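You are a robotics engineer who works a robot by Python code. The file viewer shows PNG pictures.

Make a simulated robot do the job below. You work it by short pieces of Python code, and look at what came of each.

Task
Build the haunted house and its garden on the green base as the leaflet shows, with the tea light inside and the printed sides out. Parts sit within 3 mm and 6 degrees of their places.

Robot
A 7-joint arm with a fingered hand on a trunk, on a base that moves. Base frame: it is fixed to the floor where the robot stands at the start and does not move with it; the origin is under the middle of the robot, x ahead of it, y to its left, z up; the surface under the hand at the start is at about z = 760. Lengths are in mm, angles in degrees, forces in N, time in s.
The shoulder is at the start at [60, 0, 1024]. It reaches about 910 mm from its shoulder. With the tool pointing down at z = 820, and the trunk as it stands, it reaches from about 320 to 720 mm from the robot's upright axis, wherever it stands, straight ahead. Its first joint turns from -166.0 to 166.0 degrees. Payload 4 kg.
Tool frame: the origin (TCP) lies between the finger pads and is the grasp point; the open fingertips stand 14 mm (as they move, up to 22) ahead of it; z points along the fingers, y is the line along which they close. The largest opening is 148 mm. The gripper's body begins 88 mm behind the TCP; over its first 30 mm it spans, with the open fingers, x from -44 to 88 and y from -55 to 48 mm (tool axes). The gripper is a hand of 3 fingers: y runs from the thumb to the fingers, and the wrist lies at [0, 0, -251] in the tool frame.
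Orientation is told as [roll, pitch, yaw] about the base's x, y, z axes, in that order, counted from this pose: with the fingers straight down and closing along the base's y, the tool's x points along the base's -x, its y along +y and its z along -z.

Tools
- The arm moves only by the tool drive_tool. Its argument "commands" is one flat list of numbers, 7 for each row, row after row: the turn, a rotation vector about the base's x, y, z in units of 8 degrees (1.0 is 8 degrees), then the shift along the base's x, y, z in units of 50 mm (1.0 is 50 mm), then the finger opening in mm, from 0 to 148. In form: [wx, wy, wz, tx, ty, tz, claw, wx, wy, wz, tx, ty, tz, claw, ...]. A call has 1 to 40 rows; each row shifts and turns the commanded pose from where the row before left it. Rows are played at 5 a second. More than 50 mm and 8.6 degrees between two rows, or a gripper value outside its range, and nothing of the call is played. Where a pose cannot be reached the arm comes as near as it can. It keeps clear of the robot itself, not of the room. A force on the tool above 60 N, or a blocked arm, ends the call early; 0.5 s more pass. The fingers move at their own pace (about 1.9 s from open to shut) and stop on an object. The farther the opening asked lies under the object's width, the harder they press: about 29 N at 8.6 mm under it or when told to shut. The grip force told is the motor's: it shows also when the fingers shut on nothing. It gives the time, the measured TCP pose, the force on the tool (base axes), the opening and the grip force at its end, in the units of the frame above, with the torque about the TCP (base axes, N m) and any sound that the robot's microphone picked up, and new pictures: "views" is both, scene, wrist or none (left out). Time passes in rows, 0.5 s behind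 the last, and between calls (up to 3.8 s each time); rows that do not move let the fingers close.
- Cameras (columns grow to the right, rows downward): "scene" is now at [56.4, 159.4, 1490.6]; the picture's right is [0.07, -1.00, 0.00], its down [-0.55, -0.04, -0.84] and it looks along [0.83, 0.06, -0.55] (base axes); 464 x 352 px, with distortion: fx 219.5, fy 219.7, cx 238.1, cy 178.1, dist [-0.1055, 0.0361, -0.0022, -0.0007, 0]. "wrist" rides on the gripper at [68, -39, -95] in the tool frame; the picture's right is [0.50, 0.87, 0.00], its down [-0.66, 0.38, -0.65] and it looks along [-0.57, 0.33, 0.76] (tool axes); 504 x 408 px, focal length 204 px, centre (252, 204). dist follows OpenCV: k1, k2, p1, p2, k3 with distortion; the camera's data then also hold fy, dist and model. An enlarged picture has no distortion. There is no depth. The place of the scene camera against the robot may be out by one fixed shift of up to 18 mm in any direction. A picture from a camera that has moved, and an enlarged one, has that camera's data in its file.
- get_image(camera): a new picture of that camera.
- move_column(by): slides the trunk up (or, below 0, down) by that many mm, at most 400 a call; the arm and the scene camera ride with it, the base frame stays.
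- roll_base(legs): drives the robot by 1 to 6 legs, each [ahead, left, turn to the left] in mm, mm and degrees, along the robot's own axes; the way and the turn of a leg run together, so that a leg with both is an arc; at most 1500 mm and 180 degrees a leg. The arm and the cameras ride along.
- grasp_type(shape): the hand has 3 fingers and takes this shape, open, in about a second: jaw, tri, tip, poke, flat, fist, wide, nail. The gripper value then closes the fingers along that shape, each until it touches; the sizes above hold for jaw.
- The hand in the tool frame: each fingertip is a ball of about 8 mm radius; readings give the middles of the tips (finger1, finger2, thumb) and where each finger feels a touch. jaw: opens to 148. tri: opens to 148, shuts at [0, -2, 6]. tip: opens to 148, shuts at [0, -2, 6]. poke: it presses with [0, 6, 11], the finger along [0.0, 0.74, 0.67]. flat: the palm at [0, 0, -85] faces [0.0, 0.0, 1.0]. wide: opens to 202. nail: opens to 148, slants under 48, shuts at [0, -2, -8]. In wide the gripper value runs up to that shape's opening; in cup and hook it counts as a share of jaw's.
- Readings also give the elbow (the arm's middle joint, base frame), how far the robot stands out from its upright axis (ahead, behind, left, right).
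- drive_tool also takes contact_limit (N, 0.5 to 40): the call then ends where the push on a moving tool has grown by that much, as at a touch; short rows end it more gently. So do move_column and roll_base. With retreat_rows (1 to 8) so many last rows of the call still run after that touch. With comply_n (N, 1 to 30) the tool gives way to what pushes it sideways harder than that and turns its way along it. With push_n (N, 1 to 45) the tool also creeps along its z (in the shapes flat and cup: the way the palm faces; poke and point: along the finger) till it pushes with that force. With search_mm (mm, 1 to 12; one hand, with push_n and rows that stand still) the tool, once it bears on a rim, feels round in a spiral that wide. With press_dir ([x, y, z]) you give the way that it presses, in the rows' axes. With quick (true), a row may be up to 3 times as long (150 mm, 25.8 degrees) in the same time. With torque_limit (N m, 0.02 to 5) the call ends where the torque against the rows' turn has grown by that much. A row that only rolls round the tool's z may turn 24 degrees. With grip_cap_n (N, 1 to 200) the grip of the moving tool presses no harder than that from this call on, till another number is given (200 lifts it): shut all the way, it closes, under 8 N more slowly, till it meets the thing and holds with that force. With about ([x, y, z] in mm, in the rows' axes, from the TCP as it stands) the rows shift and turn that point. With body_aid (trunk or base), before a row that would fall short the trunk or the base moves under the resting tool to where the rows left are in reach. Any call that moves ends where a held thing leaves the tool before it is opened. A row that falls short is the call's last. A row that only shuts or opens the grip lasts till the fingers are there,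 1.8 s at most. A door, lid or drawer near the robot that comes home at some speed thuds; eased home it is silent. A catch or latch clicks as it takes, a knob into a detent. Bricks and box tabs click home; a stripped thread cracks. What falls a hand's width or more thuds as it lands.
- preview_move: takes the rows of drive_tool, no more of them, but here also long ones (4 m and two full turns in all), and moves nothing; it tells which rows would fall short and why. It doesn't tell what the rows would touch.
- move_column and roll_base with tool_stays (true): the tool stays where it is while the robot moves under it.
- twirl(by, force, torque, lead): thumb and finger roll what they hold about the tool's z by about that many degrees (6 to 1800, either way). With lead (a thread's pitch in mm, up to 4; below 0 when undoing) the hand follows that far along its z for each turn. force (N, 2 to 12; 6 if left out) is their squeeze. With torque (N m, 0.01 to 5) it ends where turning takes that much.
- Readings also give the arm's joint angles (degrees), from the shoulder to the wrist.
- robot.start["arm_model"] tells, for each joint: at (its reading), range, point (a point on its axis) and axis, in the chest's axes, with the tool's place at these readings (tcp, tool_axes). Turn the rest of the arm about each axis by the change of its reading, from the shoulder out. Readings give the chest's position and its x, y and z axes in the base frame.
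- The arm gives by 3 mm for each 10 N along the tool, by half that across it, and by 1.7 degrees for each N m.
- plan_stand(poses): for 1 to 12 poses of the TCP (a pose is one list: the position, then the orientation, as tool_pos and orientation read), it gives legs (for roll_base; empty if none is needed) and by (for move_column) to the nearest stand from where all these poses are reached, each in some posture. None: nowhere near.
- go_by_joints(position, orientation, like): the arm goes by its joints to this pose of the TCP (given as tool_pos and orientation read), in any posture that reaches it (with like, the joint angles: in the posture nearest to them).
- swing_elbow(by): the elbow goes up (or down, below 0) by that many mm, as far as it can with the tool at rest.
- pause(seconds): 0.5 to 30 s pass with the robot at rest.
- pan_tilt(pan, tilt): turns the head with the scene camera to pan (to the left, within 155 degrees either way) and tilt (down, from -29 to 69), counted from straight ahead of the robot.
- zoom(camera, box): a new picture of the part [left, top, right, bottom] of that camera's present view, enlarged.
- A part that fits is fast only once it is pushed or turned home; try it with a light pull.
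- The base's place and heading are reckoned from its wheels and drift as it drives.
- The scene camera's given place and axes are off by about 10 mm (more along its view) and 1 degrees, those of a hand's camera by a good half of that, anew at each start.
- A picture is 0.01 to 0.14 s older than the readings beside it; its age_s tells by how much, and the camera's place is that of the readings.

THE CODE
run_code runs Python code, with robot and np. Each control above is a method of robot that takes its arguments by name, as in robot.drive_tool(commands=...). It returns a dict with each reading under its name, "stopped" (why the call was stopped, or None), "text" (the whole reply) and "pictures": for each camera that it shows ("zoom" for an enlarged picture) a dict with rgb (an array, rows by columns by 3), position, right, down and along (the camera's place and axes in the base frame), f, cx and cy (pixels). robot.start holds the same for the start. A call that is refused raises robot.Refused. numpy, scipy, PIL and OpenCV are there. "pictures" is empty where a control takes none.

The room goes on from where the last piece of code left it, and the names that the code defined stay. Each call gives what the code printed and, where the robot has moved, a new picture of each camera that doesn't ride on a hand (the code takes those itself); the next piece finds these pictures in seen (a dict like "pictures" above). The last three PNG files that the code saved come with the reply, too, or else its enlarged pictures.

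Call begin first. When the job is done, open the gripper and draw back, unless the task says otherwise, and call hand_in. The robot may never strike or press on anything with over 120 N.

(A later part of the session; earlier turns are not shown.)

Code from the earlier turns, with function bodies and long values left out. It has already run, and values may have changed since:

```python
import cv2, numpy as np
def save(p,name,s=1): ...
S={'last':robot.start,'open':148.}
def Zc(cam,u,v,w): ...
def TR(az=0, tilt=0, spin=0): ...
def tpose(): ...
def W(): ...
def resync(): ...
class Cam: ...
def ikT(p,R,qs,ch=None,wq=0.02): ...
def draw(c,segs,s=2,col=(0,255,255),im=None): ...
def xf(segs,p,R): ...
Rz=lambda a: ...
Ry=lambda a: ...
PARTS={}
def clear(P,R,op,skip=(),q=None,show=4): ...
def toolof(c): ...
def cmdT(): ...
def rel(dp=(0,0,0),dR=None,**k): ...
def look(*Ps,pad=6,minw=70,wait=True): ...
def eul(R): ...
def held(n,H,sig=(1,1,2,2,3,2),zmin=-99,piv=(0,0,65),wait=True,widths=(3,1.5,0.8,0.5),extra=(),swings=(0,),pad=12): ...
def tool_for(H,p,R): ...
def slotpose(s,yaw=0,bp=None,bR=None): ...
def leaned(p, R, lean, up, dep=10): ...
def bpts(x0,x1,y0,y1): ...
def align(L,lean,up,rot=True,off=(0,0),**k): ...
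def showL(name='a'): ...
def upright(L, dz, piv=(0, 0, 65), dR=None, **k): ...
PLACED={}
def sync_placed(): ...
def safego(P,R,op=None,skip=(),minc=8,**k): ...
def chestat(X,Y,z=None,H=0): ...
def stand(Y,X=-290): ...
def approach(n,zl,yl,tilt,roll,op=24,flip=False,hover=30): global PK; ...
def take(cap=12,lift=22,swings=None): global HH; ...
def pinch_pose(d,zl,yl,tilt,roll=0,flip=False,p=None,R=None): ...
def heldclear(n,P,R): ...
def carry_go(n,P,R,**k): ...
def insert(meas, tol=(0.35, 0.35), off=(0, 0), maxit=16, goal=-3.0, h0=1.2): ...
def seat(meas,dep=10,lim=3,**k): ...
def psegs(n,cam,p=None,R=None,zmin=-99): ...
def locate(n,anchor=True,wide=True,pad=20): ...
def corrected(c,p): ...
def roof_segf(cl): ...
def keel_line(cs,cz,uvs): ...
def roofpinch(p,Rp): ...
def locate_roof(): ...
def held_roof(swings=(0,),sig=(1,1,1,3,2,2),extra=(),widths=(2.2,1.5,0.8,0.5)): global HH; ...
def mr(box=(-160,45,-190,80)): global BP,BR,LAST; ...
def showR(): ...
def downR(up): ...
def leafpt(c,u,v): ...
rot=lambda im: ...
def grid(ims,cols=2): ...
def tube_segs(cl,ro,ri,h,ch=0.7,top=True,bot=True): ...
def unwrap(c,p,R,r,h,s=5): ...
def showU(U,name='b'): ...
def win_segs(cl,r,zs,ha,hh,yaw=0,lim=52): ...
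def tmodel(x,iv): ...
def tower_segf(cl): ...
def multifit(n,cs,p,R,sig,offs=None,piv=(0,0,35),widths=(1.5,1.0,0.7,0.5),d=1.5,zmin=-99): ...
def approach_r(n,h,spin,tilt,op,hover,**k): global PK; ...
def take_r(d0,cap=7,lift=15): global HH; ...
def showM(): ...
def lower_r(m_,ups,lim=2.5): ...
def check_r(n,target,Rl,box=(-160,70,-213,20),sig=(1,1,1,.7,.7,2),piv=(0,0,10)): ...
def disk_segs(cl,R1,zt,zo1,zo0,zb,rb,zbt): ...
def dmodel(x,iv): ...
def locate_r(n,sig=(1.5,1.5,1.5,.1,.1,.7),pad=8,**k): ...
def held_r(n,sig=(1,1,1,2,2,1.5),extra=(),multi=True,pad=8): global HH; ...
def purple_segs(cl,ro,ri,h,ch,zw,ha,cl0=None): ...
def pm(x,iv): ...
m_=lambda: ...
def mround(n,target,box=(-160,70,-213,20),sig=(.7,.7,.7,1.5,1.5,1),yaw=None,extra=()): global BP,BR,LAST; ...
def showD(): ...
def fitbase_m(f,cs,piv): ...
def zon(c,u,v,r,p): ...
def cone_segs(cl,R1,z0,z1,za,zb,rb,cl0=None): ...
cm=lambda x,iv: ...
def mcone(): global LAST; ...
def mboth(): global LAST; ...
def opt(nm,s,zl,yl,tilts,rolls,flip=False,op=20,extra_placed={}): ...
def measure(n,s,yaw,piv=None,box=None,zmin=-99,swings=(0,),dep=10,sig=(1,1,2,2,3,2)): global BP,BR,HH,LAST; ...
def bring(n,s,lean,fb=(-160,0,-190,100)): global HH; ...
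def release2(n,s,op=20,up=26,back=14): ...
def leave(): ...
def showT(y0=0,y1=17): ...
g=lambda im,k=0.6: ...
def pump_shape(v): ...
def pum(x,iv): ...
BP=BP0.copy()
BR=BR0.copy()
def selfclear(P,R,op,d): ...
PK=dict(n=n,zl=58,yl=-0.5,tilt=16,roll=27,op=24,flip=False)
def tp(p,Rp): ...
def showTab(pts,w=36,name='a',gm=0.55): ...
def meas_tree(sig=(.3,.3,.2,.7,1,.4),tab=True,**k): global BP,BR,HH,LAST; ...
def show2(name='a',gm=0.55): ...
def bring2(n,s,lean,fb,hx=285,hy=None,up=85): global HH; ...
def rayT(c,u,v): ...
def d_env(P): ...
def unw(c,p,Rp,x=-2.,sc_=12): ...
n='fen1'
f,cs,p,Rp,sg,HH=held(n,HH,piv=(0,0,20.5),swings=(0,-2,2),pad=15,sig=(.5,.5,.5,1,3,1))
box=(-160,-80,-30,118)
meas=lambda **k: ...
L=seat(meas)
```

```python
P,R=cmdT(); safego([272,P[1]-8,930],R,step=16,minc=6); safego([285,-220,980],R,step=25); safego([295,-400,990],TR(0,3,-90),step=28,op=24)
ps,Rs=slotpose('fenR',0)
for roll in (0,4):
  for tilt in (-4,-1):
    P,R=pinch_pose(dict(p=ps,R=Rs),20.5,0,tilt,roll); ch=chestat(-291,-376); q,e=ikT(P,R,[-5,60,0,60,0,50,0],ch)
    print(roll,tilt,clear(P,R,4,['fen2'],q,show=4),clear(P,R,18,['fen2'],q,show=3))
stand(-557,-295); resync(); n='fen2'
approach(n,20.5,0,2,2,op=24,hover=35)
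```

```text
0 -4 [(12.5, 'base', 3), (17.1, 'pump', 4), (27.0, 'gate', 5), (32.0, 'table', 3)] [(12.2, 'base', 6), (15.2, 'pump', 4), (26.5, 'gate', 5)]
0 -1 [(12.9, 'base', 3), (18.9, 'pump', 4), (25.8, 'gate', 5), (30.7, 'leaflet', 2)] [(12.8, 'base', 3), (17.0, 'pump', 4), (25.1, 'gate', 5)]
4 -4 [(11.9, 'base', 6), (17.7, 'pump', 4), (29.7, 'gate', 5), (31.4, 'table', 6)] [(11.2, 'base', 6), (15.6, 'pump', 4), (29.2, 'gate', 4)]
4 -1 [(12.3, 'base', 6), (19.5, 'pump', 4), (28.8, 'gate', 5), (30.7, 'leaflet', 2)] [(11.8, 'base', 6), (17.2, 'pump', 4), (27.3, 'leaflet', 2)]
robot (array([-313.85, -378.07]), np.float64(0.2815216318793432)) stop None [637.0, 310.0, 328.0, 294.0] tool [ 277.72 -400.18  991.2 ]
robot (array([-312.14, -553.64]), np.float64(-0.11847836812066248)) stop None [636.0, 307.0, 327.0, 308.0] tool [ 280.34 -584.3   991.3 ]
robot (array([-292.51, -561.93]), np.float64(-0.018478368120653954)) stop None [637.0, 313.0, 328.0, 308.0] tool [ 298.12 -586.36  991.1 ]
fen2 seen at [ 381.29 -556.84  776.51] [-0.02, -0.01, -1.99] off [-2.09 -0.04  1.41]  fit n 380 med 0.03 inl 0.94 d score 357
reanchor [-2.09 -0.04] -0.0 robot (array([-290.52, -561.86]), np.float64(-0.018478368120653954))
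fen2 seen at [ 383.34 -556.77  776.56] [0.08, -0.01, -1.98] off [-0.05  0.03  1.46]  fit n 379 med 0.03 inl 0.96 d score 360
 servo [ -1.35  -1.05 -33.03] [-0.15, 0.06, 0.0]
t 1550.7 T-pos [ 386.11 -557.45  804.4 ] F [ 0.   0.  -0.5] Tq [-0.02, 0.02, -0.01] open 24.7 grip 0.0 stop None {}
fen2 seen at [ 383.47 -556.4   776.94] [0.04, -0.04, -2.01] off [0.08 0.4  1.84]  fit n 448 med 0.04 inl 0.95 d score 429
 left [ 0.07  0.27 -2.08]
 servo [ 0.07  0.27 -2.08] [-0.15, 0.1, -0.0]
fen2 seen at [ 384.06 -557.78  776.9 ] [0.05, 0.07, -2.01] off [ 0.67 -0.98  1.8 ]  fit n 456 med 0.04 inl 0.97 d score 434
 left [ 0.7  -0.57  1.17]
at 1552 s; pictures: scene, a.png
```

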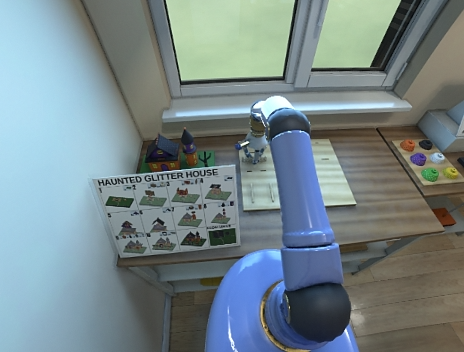

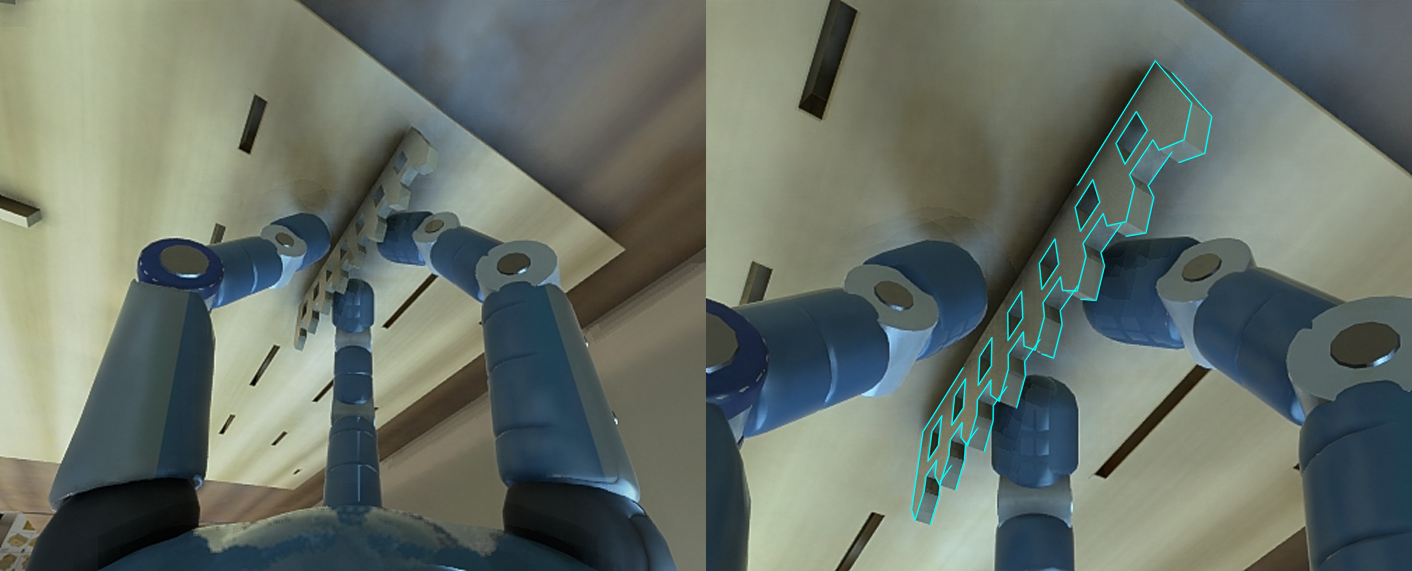

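```python
for i in range(3):
    P,R=pinch_pose(PARTS[n],21,0,2,2,p=PK['p'],R=Rz(eul(PK['R'])[2])); e=P-toolof(PK['f'])[0]; print('left',e)
    if np.abs(e[:2]).max()<0.8 and abs(e[2])<0.8: break
    rel(e*0.8,quiet=True,step=2)
    f,cs,p,Rp,sg=locate(n,wide=False); PK.update(f=f,p=p,R=Rp)
P,R=pinch_pose(PARTS[n],21,0,2,2,p=PK['p'],R=Rz(eul(PK['R'])[2])); e=P-toolof(PK['f'])[0]; print('left',e)
if np.abs(e).max()<1.2: take(cap=9,swings=(-5,-2,0,-8,3))
```

```text
left [ 0.7  -0.57  1.67]
fen2 seen at [ 383.6  -556.53  775.8 ] [-0.02, -0.04, -2.07] off [0.21 0.27 0.7 ]  fit n 447 med 0.03 inl 0.96 d score 427
left [-0.28  0.42 -0.1 ]
left [-0.28  0.42 -0.1 ]
t 1554.5 T-pos [ 385.98 -558.56  804.3 ] F [-0.44 -0.07 -0.6 ] Tq [-0.03, 0.01, -0.02] open 13.9 grip 0.0 stop None {}
t 1555.9 T-pos [ 385.76 -558.6   804.2 ] F [-1.23  1.11 -0.9 ] Tq [0.01, 0.05, 0.01] open 1.4 grip 9.0 stop None {'touch': [None, None, [0.4, -3.9, 6.5]]}
[[6.1, 5.3, 6.5], [-5.9, 4.6, 5.7], [0.2, -10.1, 6.1]]
t 1557.9 T-pos [ 386.77 -557.03  826.1 ] F [0.37 0.51 0.3 ] Tq [0.01, 0.02, -0.01] open 1.4 grip 8.5 stop None {'touch': [None, None, [-0.2, -3.6, 6.6]]}
[[4.5, 5.1, 5.6], [-5.9, 4.6, 5.7], [0.6, -9.8, 6.3]]
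fit n 400 med 0.03 inl 0.94 d [0.03, -0.04, -0.1, -0.02, 0.03, -0.03] sd [0.05, 0.06, 0.15, 0.15, 0.09, 0.05] scores [379, 379, 257, 378, 374]
fen2 at [ 387.36 -556.49  798.83] [2.36, -5.17, -2.05] in-hand pivot [0.27, -2.26, 5.66] turned [2.11, -5.27, 0.03]
at 1558 s; pictures: scene, a.png
```

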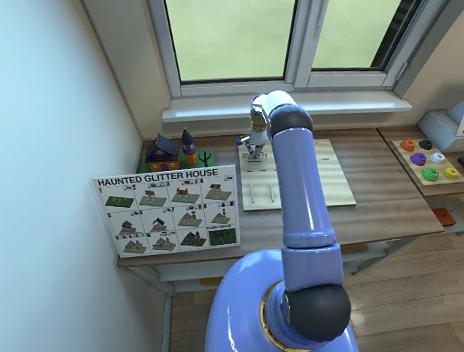

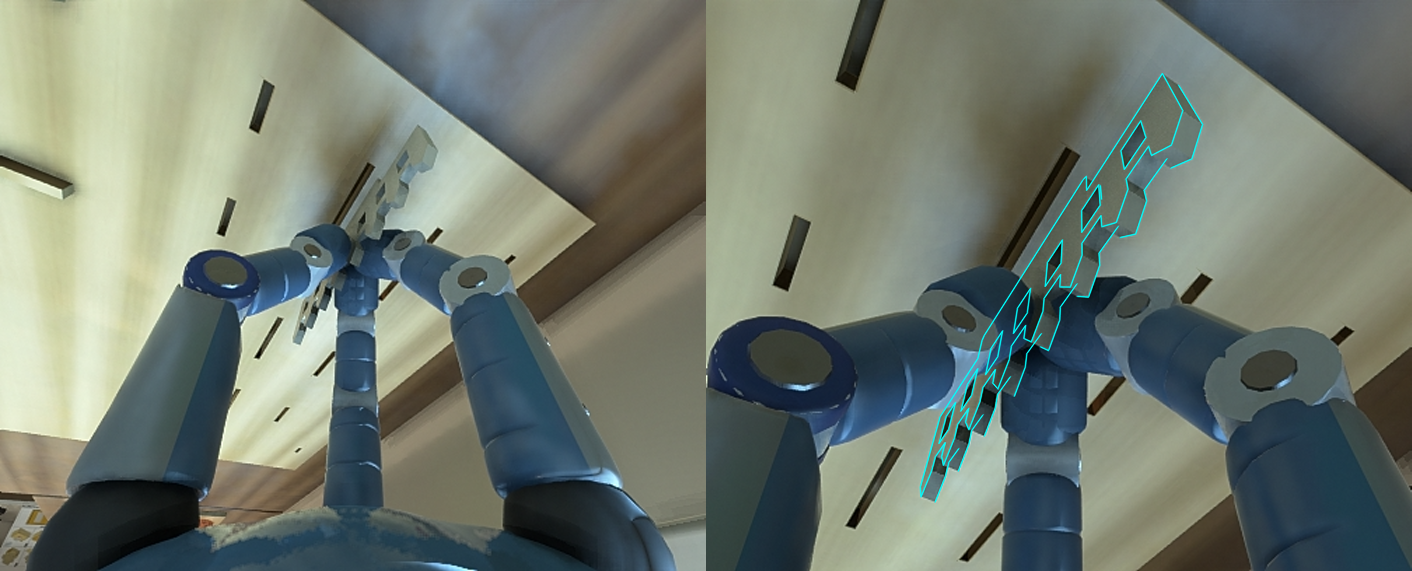

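```python
bring2('fen2','fenR',2,fb=(-160,-30,-195,20),hx=275,up=95)
f,cs,p,Rp,sg,HH=held(n,HH,piv=(0,0,20.5),swings=(0,-2,2),pad=15,sig=(.5,.5,.5,1,3,1))
save(np.hstack([draw(f,[],1.6),draw(cs[0],sg,1.6)]),'a')
ps,Rs=slotpose('fenR',0)
for lean in (0,2):
  for up in (40,4,-10):
    P,R=tool_for(HH,*leaned(ps,Rs,lean,up)); q,e=ikT(P,R,np.array(S['last']['joint angles']))
    print(lean,up,P.round(1),round(e,1),clear(P,R,5,[n],q,show=4),heldclear(n,P,R)[:2])
```

```text
robot (array([-311.12, -558.09]), np.float64(-0.3184783681206511)) stop None [645.0, 306.0, 328.0, 308.0] tool [ 285.77 -562.68  990.3 ]
robot (array([-312.54, -380.93]), np.float64(-0.11847836812066248)) stop None [646.0, 307.0, 328.0, 300.0] tool [ 285.1  -383.77  989.2 ]
robot (array([-290.16, -372.89]), np.float64(0.08152163187934036)) stop None [645.0, 289.0, 328.0, 290.0] tool [ 305.62 -371.6   990.5 ]
fit n 387 med 0.04 inl 0.94 d [0.07, -0.04, -0.26, 0.02, 0.08, -0.02] sd [0.05, 0.06, 0.16, 0.16, 0.09, 0.05] scores [363, 366, 363]
fen2 at [ 305.43 -371.43  963.63] [0.7, -3.64, 0.5] in-hand pivot [0.32, -2.28, 5.55] turned [0.23, -0.58, 0.02]
base [ 397.96 -167.37  779.93] [0.18, 0.08, -0.24] score 337 337
reanchor [ 2.31 -0.86] -0.19 robot (array([-291.68, -374.19]), np.float64(0.26709445097817763))
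[-7.3, 40.4, -0.1, 88.5, -0.9, 53.1, 8.0]
fit n 400 med 0.04 inl 0.94 d [0.03, -0.03, -0.07, -0.06, 0.03, -0.02] sd [0.04, 0.06, 0.15, 0.16, 0.09, 0.05] scores [373, 374, 372]
fen2 at [ 274.72 -310.77  883.32] [0.09, -2.28, 0.08] in-hand pivot [0.3, -2.28, 5.64] turned [0.19, -0.38, 0.04]
0 40 [ 255.  -312.7  856.1] 0.0 [(43.7, 'gate', 4), (43.9, 'pump', 4), (44.2, 'leaflet', 2), (61.2, 'tree', 8)] [(12.1, 'gate'), (40.6, 'base')]
0 4 [ 255.  -312.7  820.1] 0.0 [(21.9, 'pump', 4), (26.1, 'base', 3), (30.2, 'gate', 4), (35.0, 'leaflet', 2)] [(4.6, 'base'), (12.1, 'gate')]
0 -10 [ 255.  -312.7  806.1] 0.0 [(12.1, 'base', 3), (16.9, 'pump', 4), (26.3, 'gate', 5), (31.4, 'leaflet', 2)] [(0.0, 'base'), (10.1, 'table')]
2 40 [ 253.8 -312.7  856.2] 0.0 [(41.3, 'leaflet', 2), (43.6, 'gate', 4), (45.3, 'pump', 4), (62.3, 'base', 3)] [(12.1, 'gate'), (40.6, 'base')]
2 4 [ 253.8 -312.7  820.2] 0.0 [(23.7, 'pump', 4), (26.3, 'base', 3), (29.4, 'gate', 4), (32.1, 'leaflet', 2)] [(4.6, 'base'), (12.1, 'gate')]
2 -10 [ 253.8 -312.7  806.2] 0.0 [(12.3, 'base', 3), (19.1, 'pump', 4), (24.8, 'gate', 5), (28.5, 'leaflet', 2)] [(0.0, 'base'), (10.1, 'table')]
at 1569 s; pictures: scene, b.png, a.png
```

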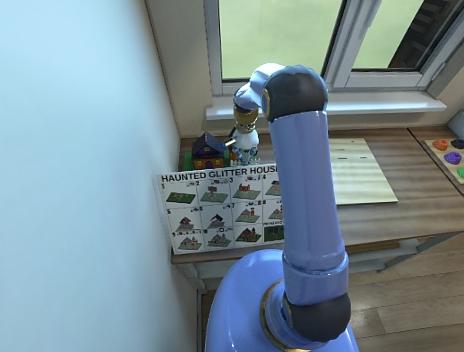

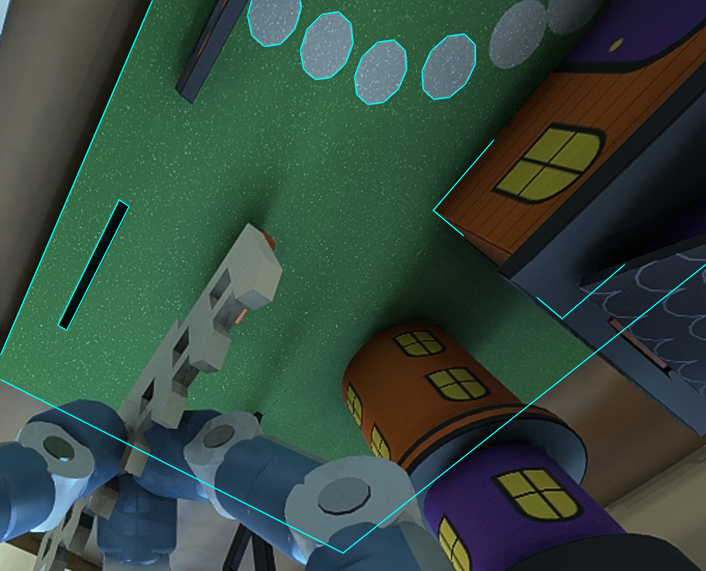

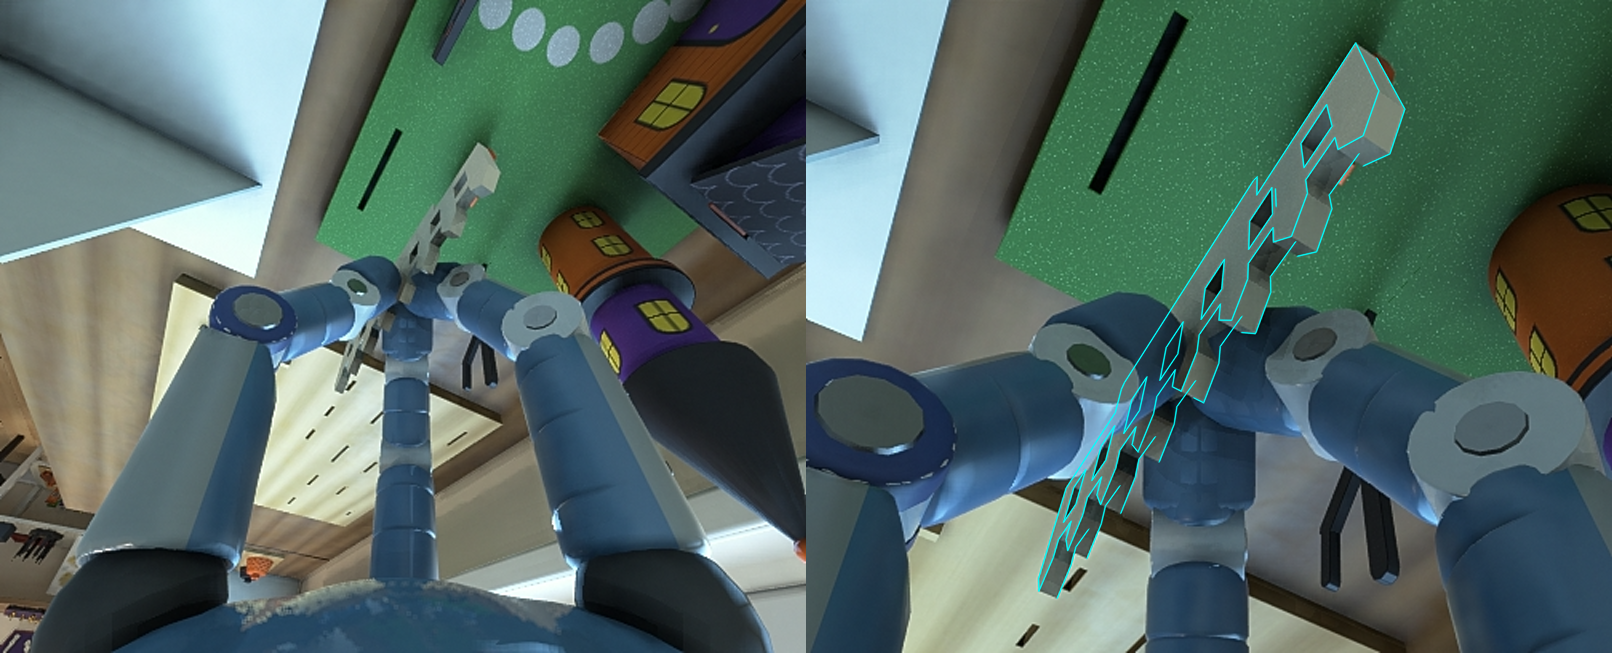

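```python
box=(-160,-80,-195,-35)
carry_go(n,*tool_for(HH,*leaned(ps+[6,-2,0],Rs,2,70)),step=12,minh=6,minc=8,contact_limit=5)
carry_go(n,*tool_for(HH,*leaned(ps+[5,-1,0],Rs,2,12)),step=10,minh=6,minc=8,contact_limit=5)
meas=lambda **k:measure(n,'fenR',0,box=box,**{'sig':(.3,.2,.2,.5,1.5,.5),**k})
L=meas(); align(L,2,4,off=(1,0)); L=meas(); showL()
```

```text
tab [5.93, -0.33, 10.03] ang [-0.1, -2.3, 0.0] | n 395 med 0.03 inl 0.95 [0.3, -2.29, 5.64] turned [0.1, -0.35, 0.03] | n 607 med 0.13 inl 0.78  [0.27 0.07] F [-0.14  0.21  0.06]
tab [1.8, 0.05, 4.49] ang [0.0, -2.3, 0.1] | n 383 med 0.03 inl 0.94 [0.31, -2.29, 5.63] turned [-0.0, -0.05, 0.01] | n 482 med 0.08 inl 0.90  [0.15 0.1 ] F [ 0.08 -0.08 -0.31]
at 1576 s; pictures: scene, a.png
```

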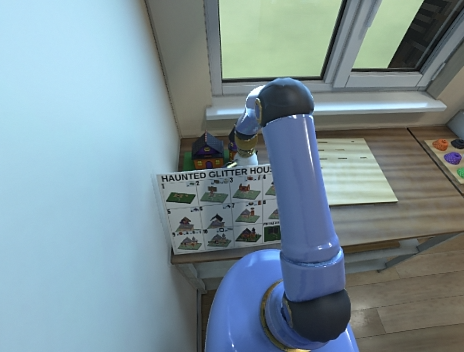

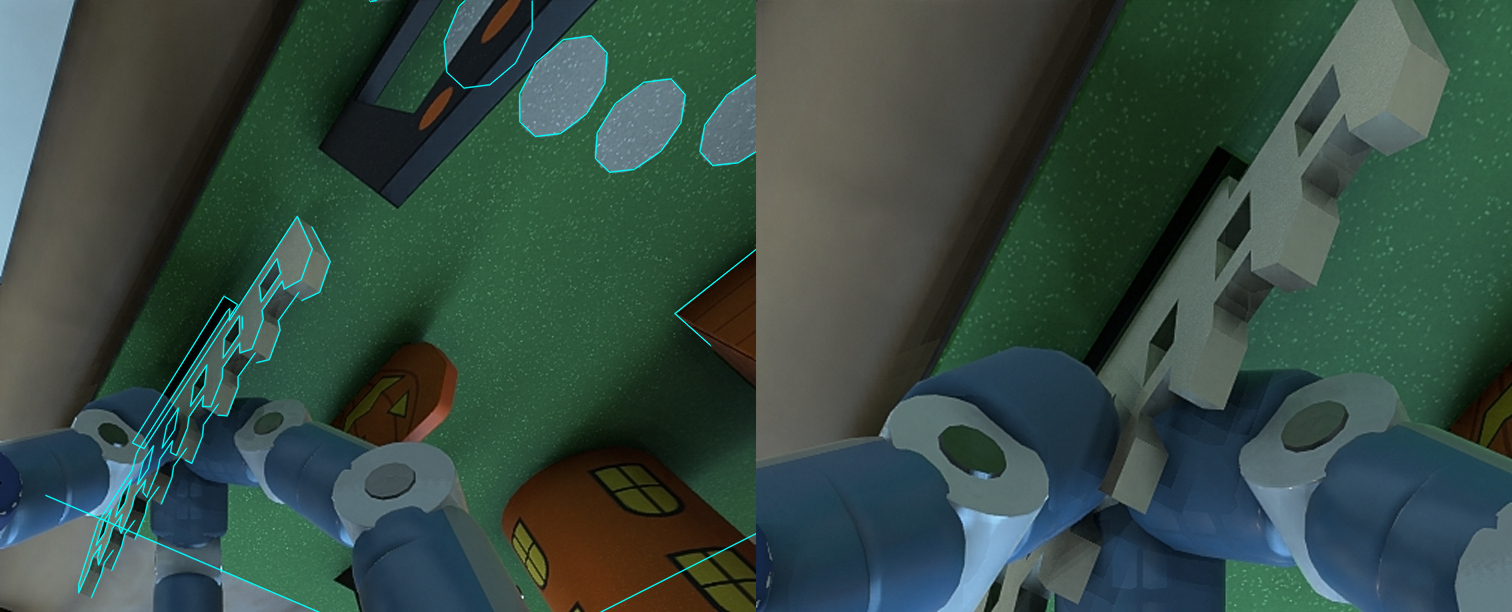

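```python
align(L,2,2.5,rot=False); L=meas()
ok=insert(meas,tol=(.35,.7),off=(.05,0),maxit=9)
if ok:
    upright(LAST,1.5,piv=(0,0,20.5),dR=Ry(1.2),contact_limit=4); L=meas(zmin=0)
    L=seat(meas)
else: showTab([[0,40,0],[0,0,-10],[0,0,-14],[0,30,-14]],w=50)
```

```text
tab [-0.43, -0.61, 2.89] ang [-0.1, -2.1, 0.1] | n 387 med 0.04 inl 0.94 [0.31, -2.28, 5.63] turned [0.04, -0.02, 0.02] | n 441 med 0.09 inl 0.85  [ 0.23 -0.05] F [-0.24  0.3  -0.15]
tab [-0.21, -0.43, 1.06] ang [0.1, -2.3, 0.1] | n 384 med 0.03 inl 0.95 [0.31, -2.3, 5.62] turned [0.02, -0.0, -0.01] | n 399 med 0.07 inl 0.87  [0.11 0.11] F [0.23 0.3  0.03]
tab [-0.04, -0.44, -0.87] ang [-0.1, -2.4, 0.1] | n 388 med 0.04 inl 0.94 [0.29, -2.28, 5.6] turned [-0.14, -0.19, -0.02] | n 389 med 0.07 inl 0.88  [ 0.09 -0.01] F [ 0.16 -0.05  0.17]
tab [0.06, -0.33, -1.85] ang [-0.7, -2.4, 0.0] | n 381 med 0.04 inl 0.92 [0.41, -2.28, 5.54] turned [-0.56, -0.01, -0.08] | n 387 med 0.07 inl 0.87  [ 0.21 -0.03] F [0.25 0.77 0.51]
tab [0.08, -0.2, -4.17] ang [-0.3, -2.5, 0.1] | n 373 med 0.03 inl 0.95 [0.4, -2.35, 5.59] turned [0.35, -0.04, 0.1] | n 385 med 0.07 inl 0.88  [0.18 0.03] F [ 0.19 -0.24 -0.31]
IN
 upright [ 1.34  0.07 -1.56]
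tab [-0.05, 0.11, -5.56] ang [-0.2, -1.8, -0.1] | n 361 med 0.04 inl 0.96 [0.39, -2.33, 5.61] turned [0.13, -0.69, -0.11] | n 395 med 0.09 inl 0.87  [ 0.27 -0.12] F [0.38 0.33 0.07]
t 1584.6 T-pos [ 254.9  -313.43  804.8 ] F [-0.21  0.69  1.1 ] Tq [0.02, -0.01, -0.02] open 1.2 grip 8.7 stop stopped in row 9: the force on the tool changed by as much as was asked; the commanded pose now lies on the row's line, as far along as the tool got {'touch': [None, None, [0.8, -4.8, 6.5]]}
tab [0.52, -0.23, -9.81] ang [-0.2, -0.7, -0.0] | n 362 med 0.03 inl 0.93 [0.51, -2.39, 5.43] turned [-0.05, 1.19, -0.08] | n 374 med 0.08 inl 0.90  [0.13 0.02] F [-0.35  0.81  1.69]
at 1585 s; pictures: scene, a.png
```

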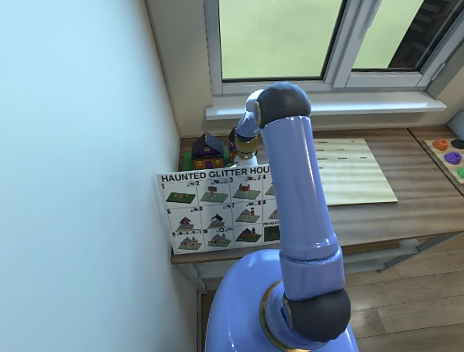

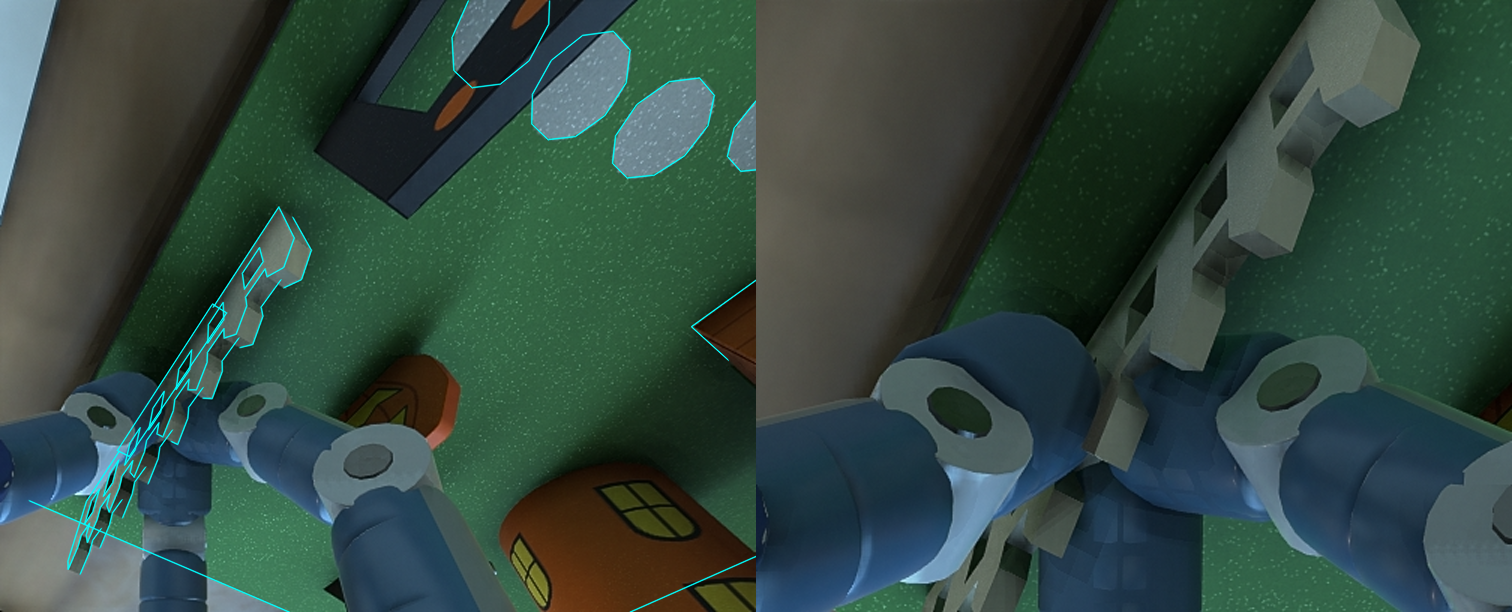

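```python
release2(n,'fenR',op=18,up=32,back=3)
P,R=cmdT(); safego([272,P[1]-4,940],R,step=16,minc=6)
safego([275,-320,990],TR(0,6,-90),step=25,op=70)
f=Cam(W()); save(draw(f,[],2.2),'a')
```

```text
[(10.5, 'base', 3), (14.6, 'pump', 4), (26.1, 'gate', 5), (27.4, 'leaflet', 2)]
t 1587.0 T-pos [ 254.96 -313.55  804.3 ] F [ 0.7   1.25 -0.5 ] Tq [0.01, 0.01, 0.02] open 18.0 grip 0.1 stop None {}
 fit n 383 med 0.04 inl 0.95 d [0.02, 0.01, -0.03, 0.03, -0.04, -0.0] sd [0.06, 0.1, 0.21, 0.2, 0.12, 0.05]
placed fen2 [0.1, -0.18, 0.15] [-0.17, 0.12, 0.38]  fit n 444 med 0.06 inl 0.93
at 1593 s; pictures: scene, b.png, a.png
```

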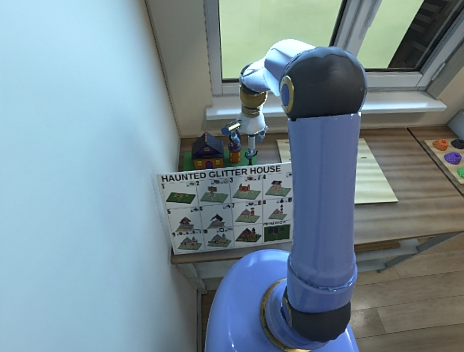

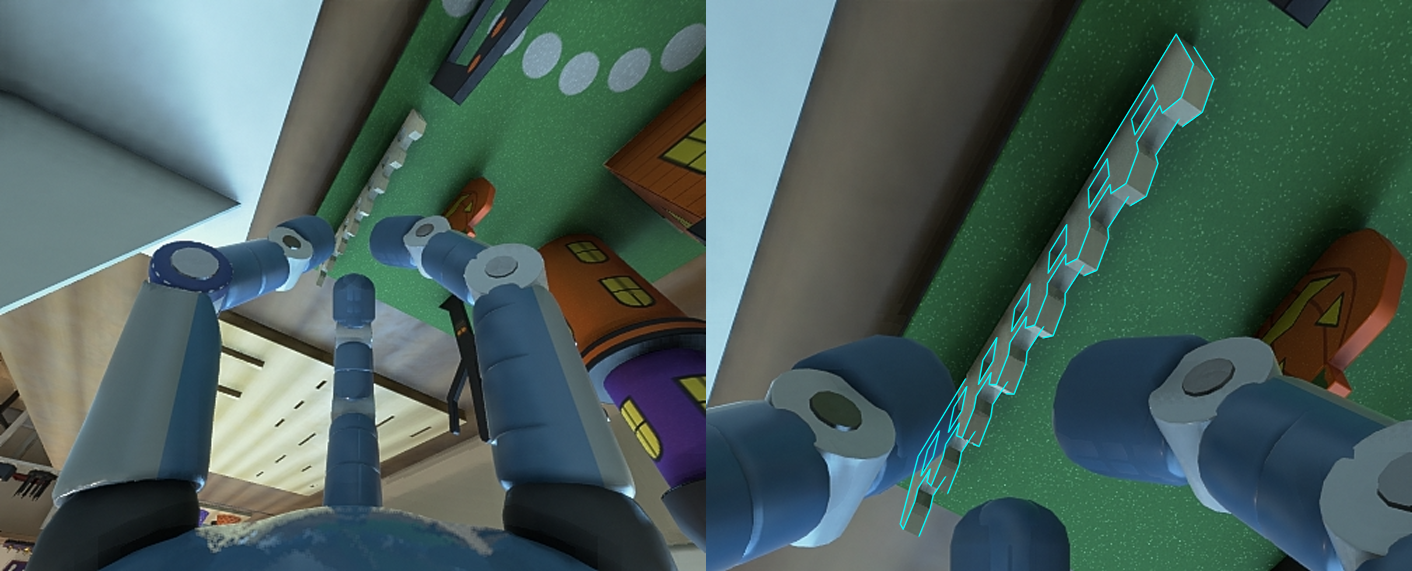

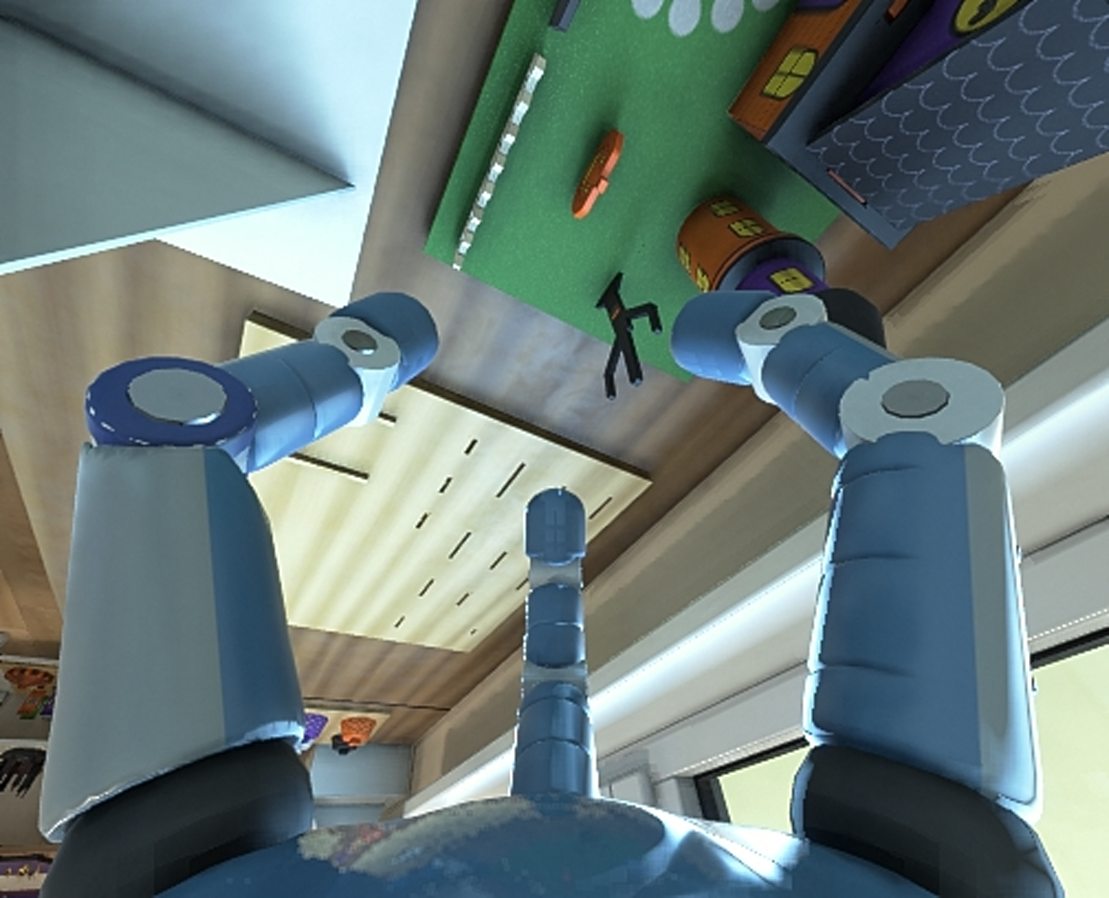

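```python
def overview(name):
    global BP,BR
    f,cs=look(bpts(-165,68,-214,122)+0,np.vstack([bpts(-60,68,-200,80),bpts(-60,68,-200,80)+[0,0,190]]),pad=8)
    return f,cs
safego([270,-250,1040],TR(0,8,-90),step=25,op=120)
f,cs=overview('a')
bp,bR,t2=fitbase_m(f,cs[:1],(-90,-40,0)); print(bp,eul(bR),t2[:30]); BP=bp; BR=Rz(eul(bR)[2]); sync_placed()
print({k:(PARTS[k]['p'].round(1).tolist()) for k in PLACED})
segs=[]
for k in ('tomb','cat','pump','tree','gate','fen1','fen2','roof','cone','disk','ceil','gab1','gab2'):
    try: segs+=list(xf(psegs(k,cs[0],PARTS[k]['p'],PARTS[k]['R'],0),PARTS[k]['p'],PARTS[k]['R']))
    except Exception as e: print(k,e)
save(np.hstack([draw(cs[0],[],1.9),draw(cs[0],segs,1.9)]),'a'); save(draw(f,[],2),'b')
```

```text
[ 394.15 -167.14  779.89] [-0.02, 0.06, -0.03]  fit n 986 med 0.10 inl 0.78 d
{'back': [432.3, -167.2, 779.9], 'light': [394.2, -167.1, 779.9], 'sideB': [394.2, -109.1, 779.9], 'sideA': [394.1, -225.2, 779.9], 'front': [356.1, -167.1, 779.9], 'ceil': [394.2, -167.1, 849.9], 'gab2': [418.1, -167.2, 857.9], 'gab1': [370.2, -167.1, 857.9], 'roof': [394.2, -167.1, 861.9], 'tower': [396.0, -281.3, 780.0], 'disk': [395.6, -281.3, 851.1], 'purple': [395.6, -281.3, 867.0], 'cone': [395.6, -281.3, 905.0], 'tomb': [302.1, -103.0, 779.9], 'cat': [302.1, -163.1, 779.9], 'pump': [302.0, -287.2, 779.9], 'tree': [354.1, -345.3, 779.9], 'gate': [251.0, -215.1, 779.9], 'fen1': [251.0, -117.0, 779.9], 'fen2': [250.9, -313.2, 779.9]}
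at 1594 s; pictures: scene, a.png, b.png
```

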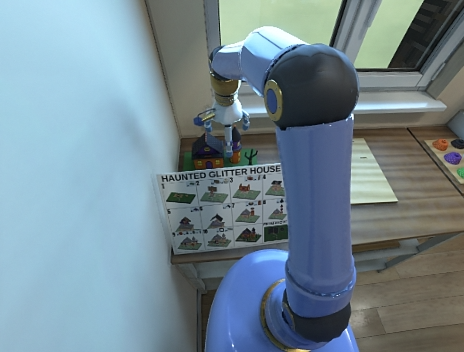

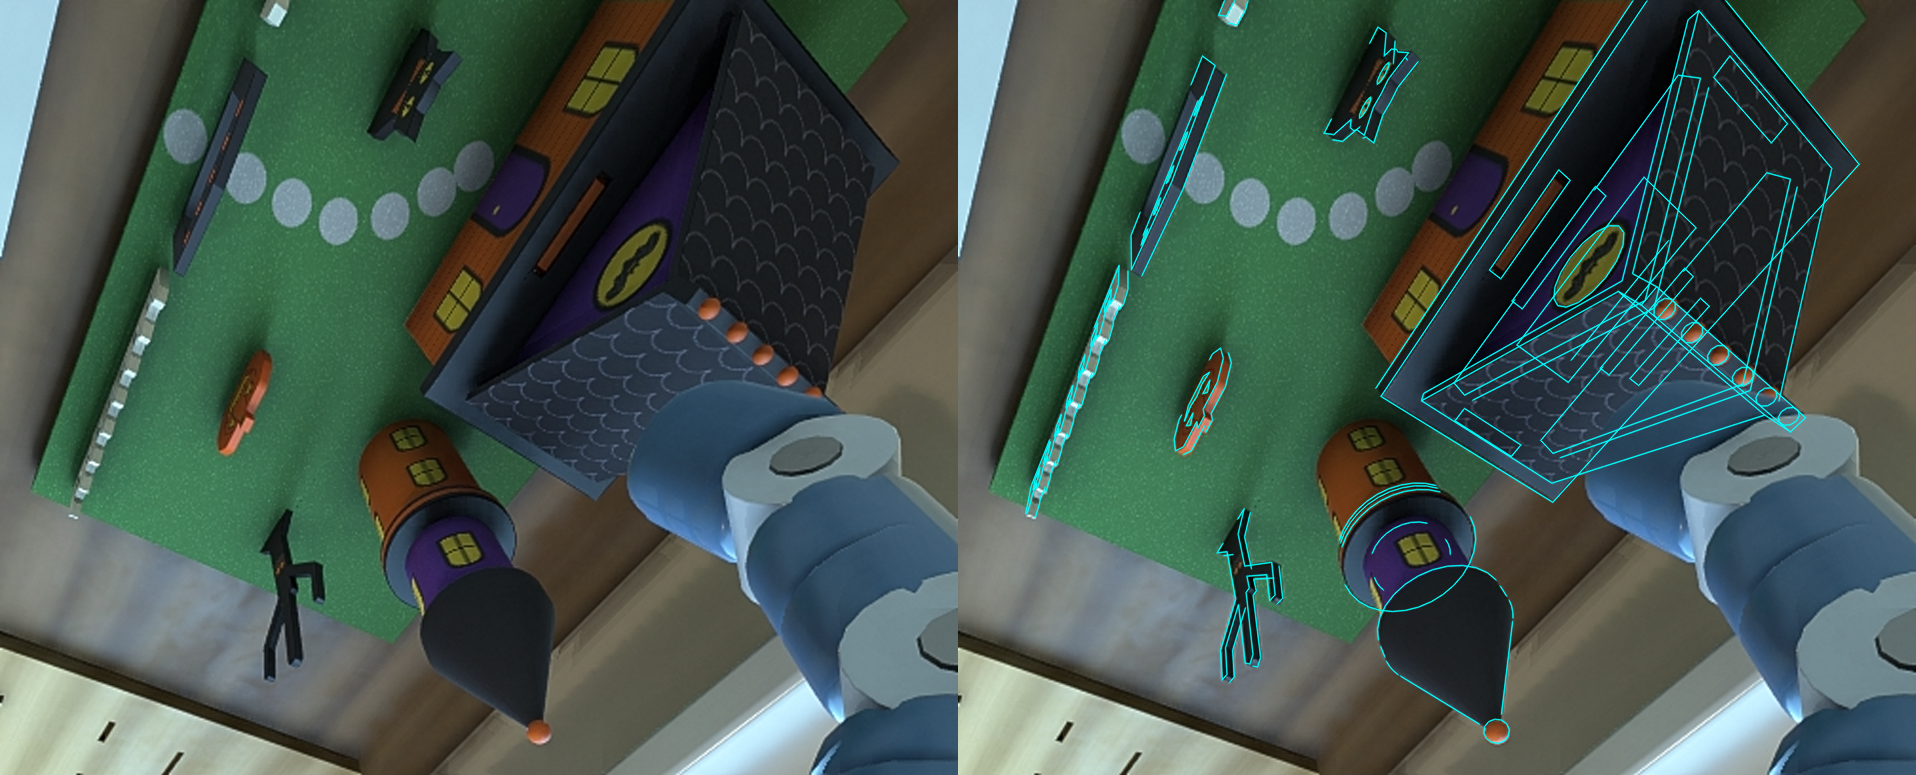

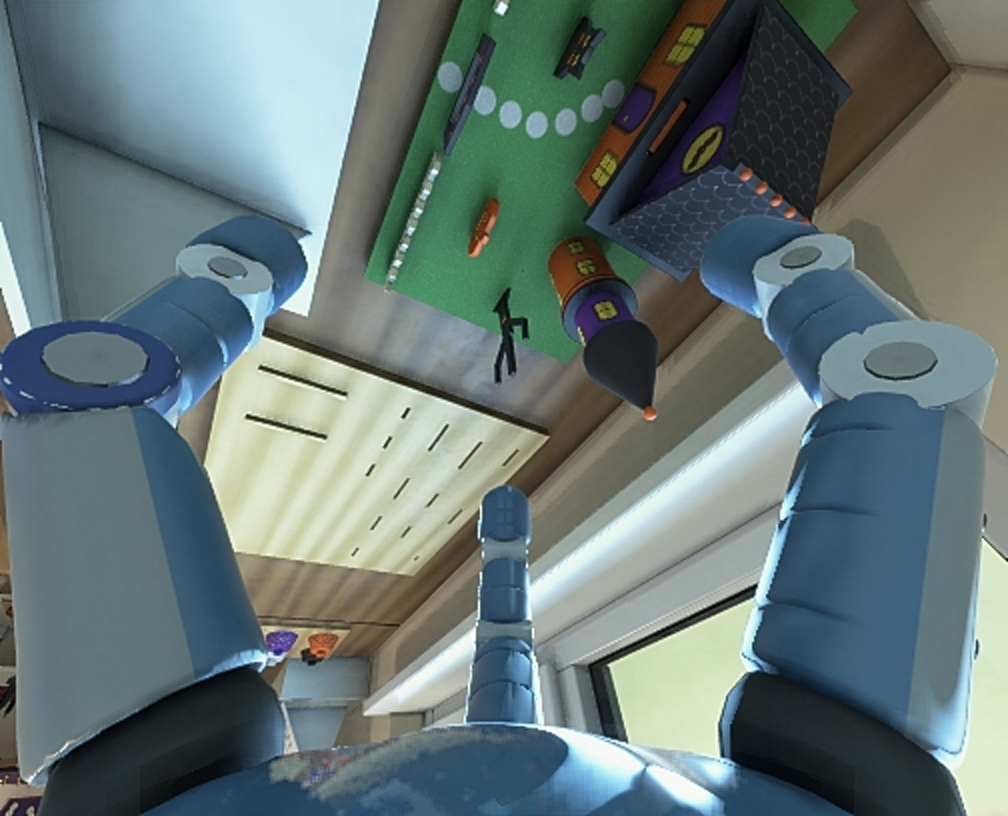

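```python
safego([285,-215,1040],TR(0,6,-10),step=25,op=140)
f,cs=look(bpts(-165,68,-214,122),pad=8)
bp,bR,t2=fitbase_m(f,cs[:1],(-90,-40,0)); print(bp,eul(bR),t2[:30]); BP=bp; BR=Rz(eul(bR)[2]); sync_placed()
segs=[]
for k in ('tomb','cat','pump','tree','gate','fen1','fen2','cone','disk'):
    segs+=list(xf(psegs(k,cs[0],PARTS[k]['p'],PARTS[k]['R'],0),PARTS[k]['p'],PARTS[k]['R']))
save(np.hstack([draw(cs[0],[],1.9),draw(cs[0],segs,1.9)]),'a')
safego([295,-330,1040],TR(0,3,-90),step=25,op=100); safego([290,-540,1020],TR(0,3,-90),step=28,op=100)
ims=[Zc('scene',u,v,w)['rgb'] for u,v,w in [(193,198,72),(258,190,72),(197,228,72),(260,222,72)]]
save(grid([cv2.resize(g(i,0.8),None,fx=2,fy=2,interpolation=cv2.INTER_CUBIC) for i in ims]),'b')
save(Zc('scene',220,152,92),'c',2)
```

```text
[ 395.29 -166.73  779.09] [-0.28, 0.01, -0.04]  fit n 1179 med 0.10 inl 0.80
at 1602 s; pictures: scene, a.png, b.png, c.png
```

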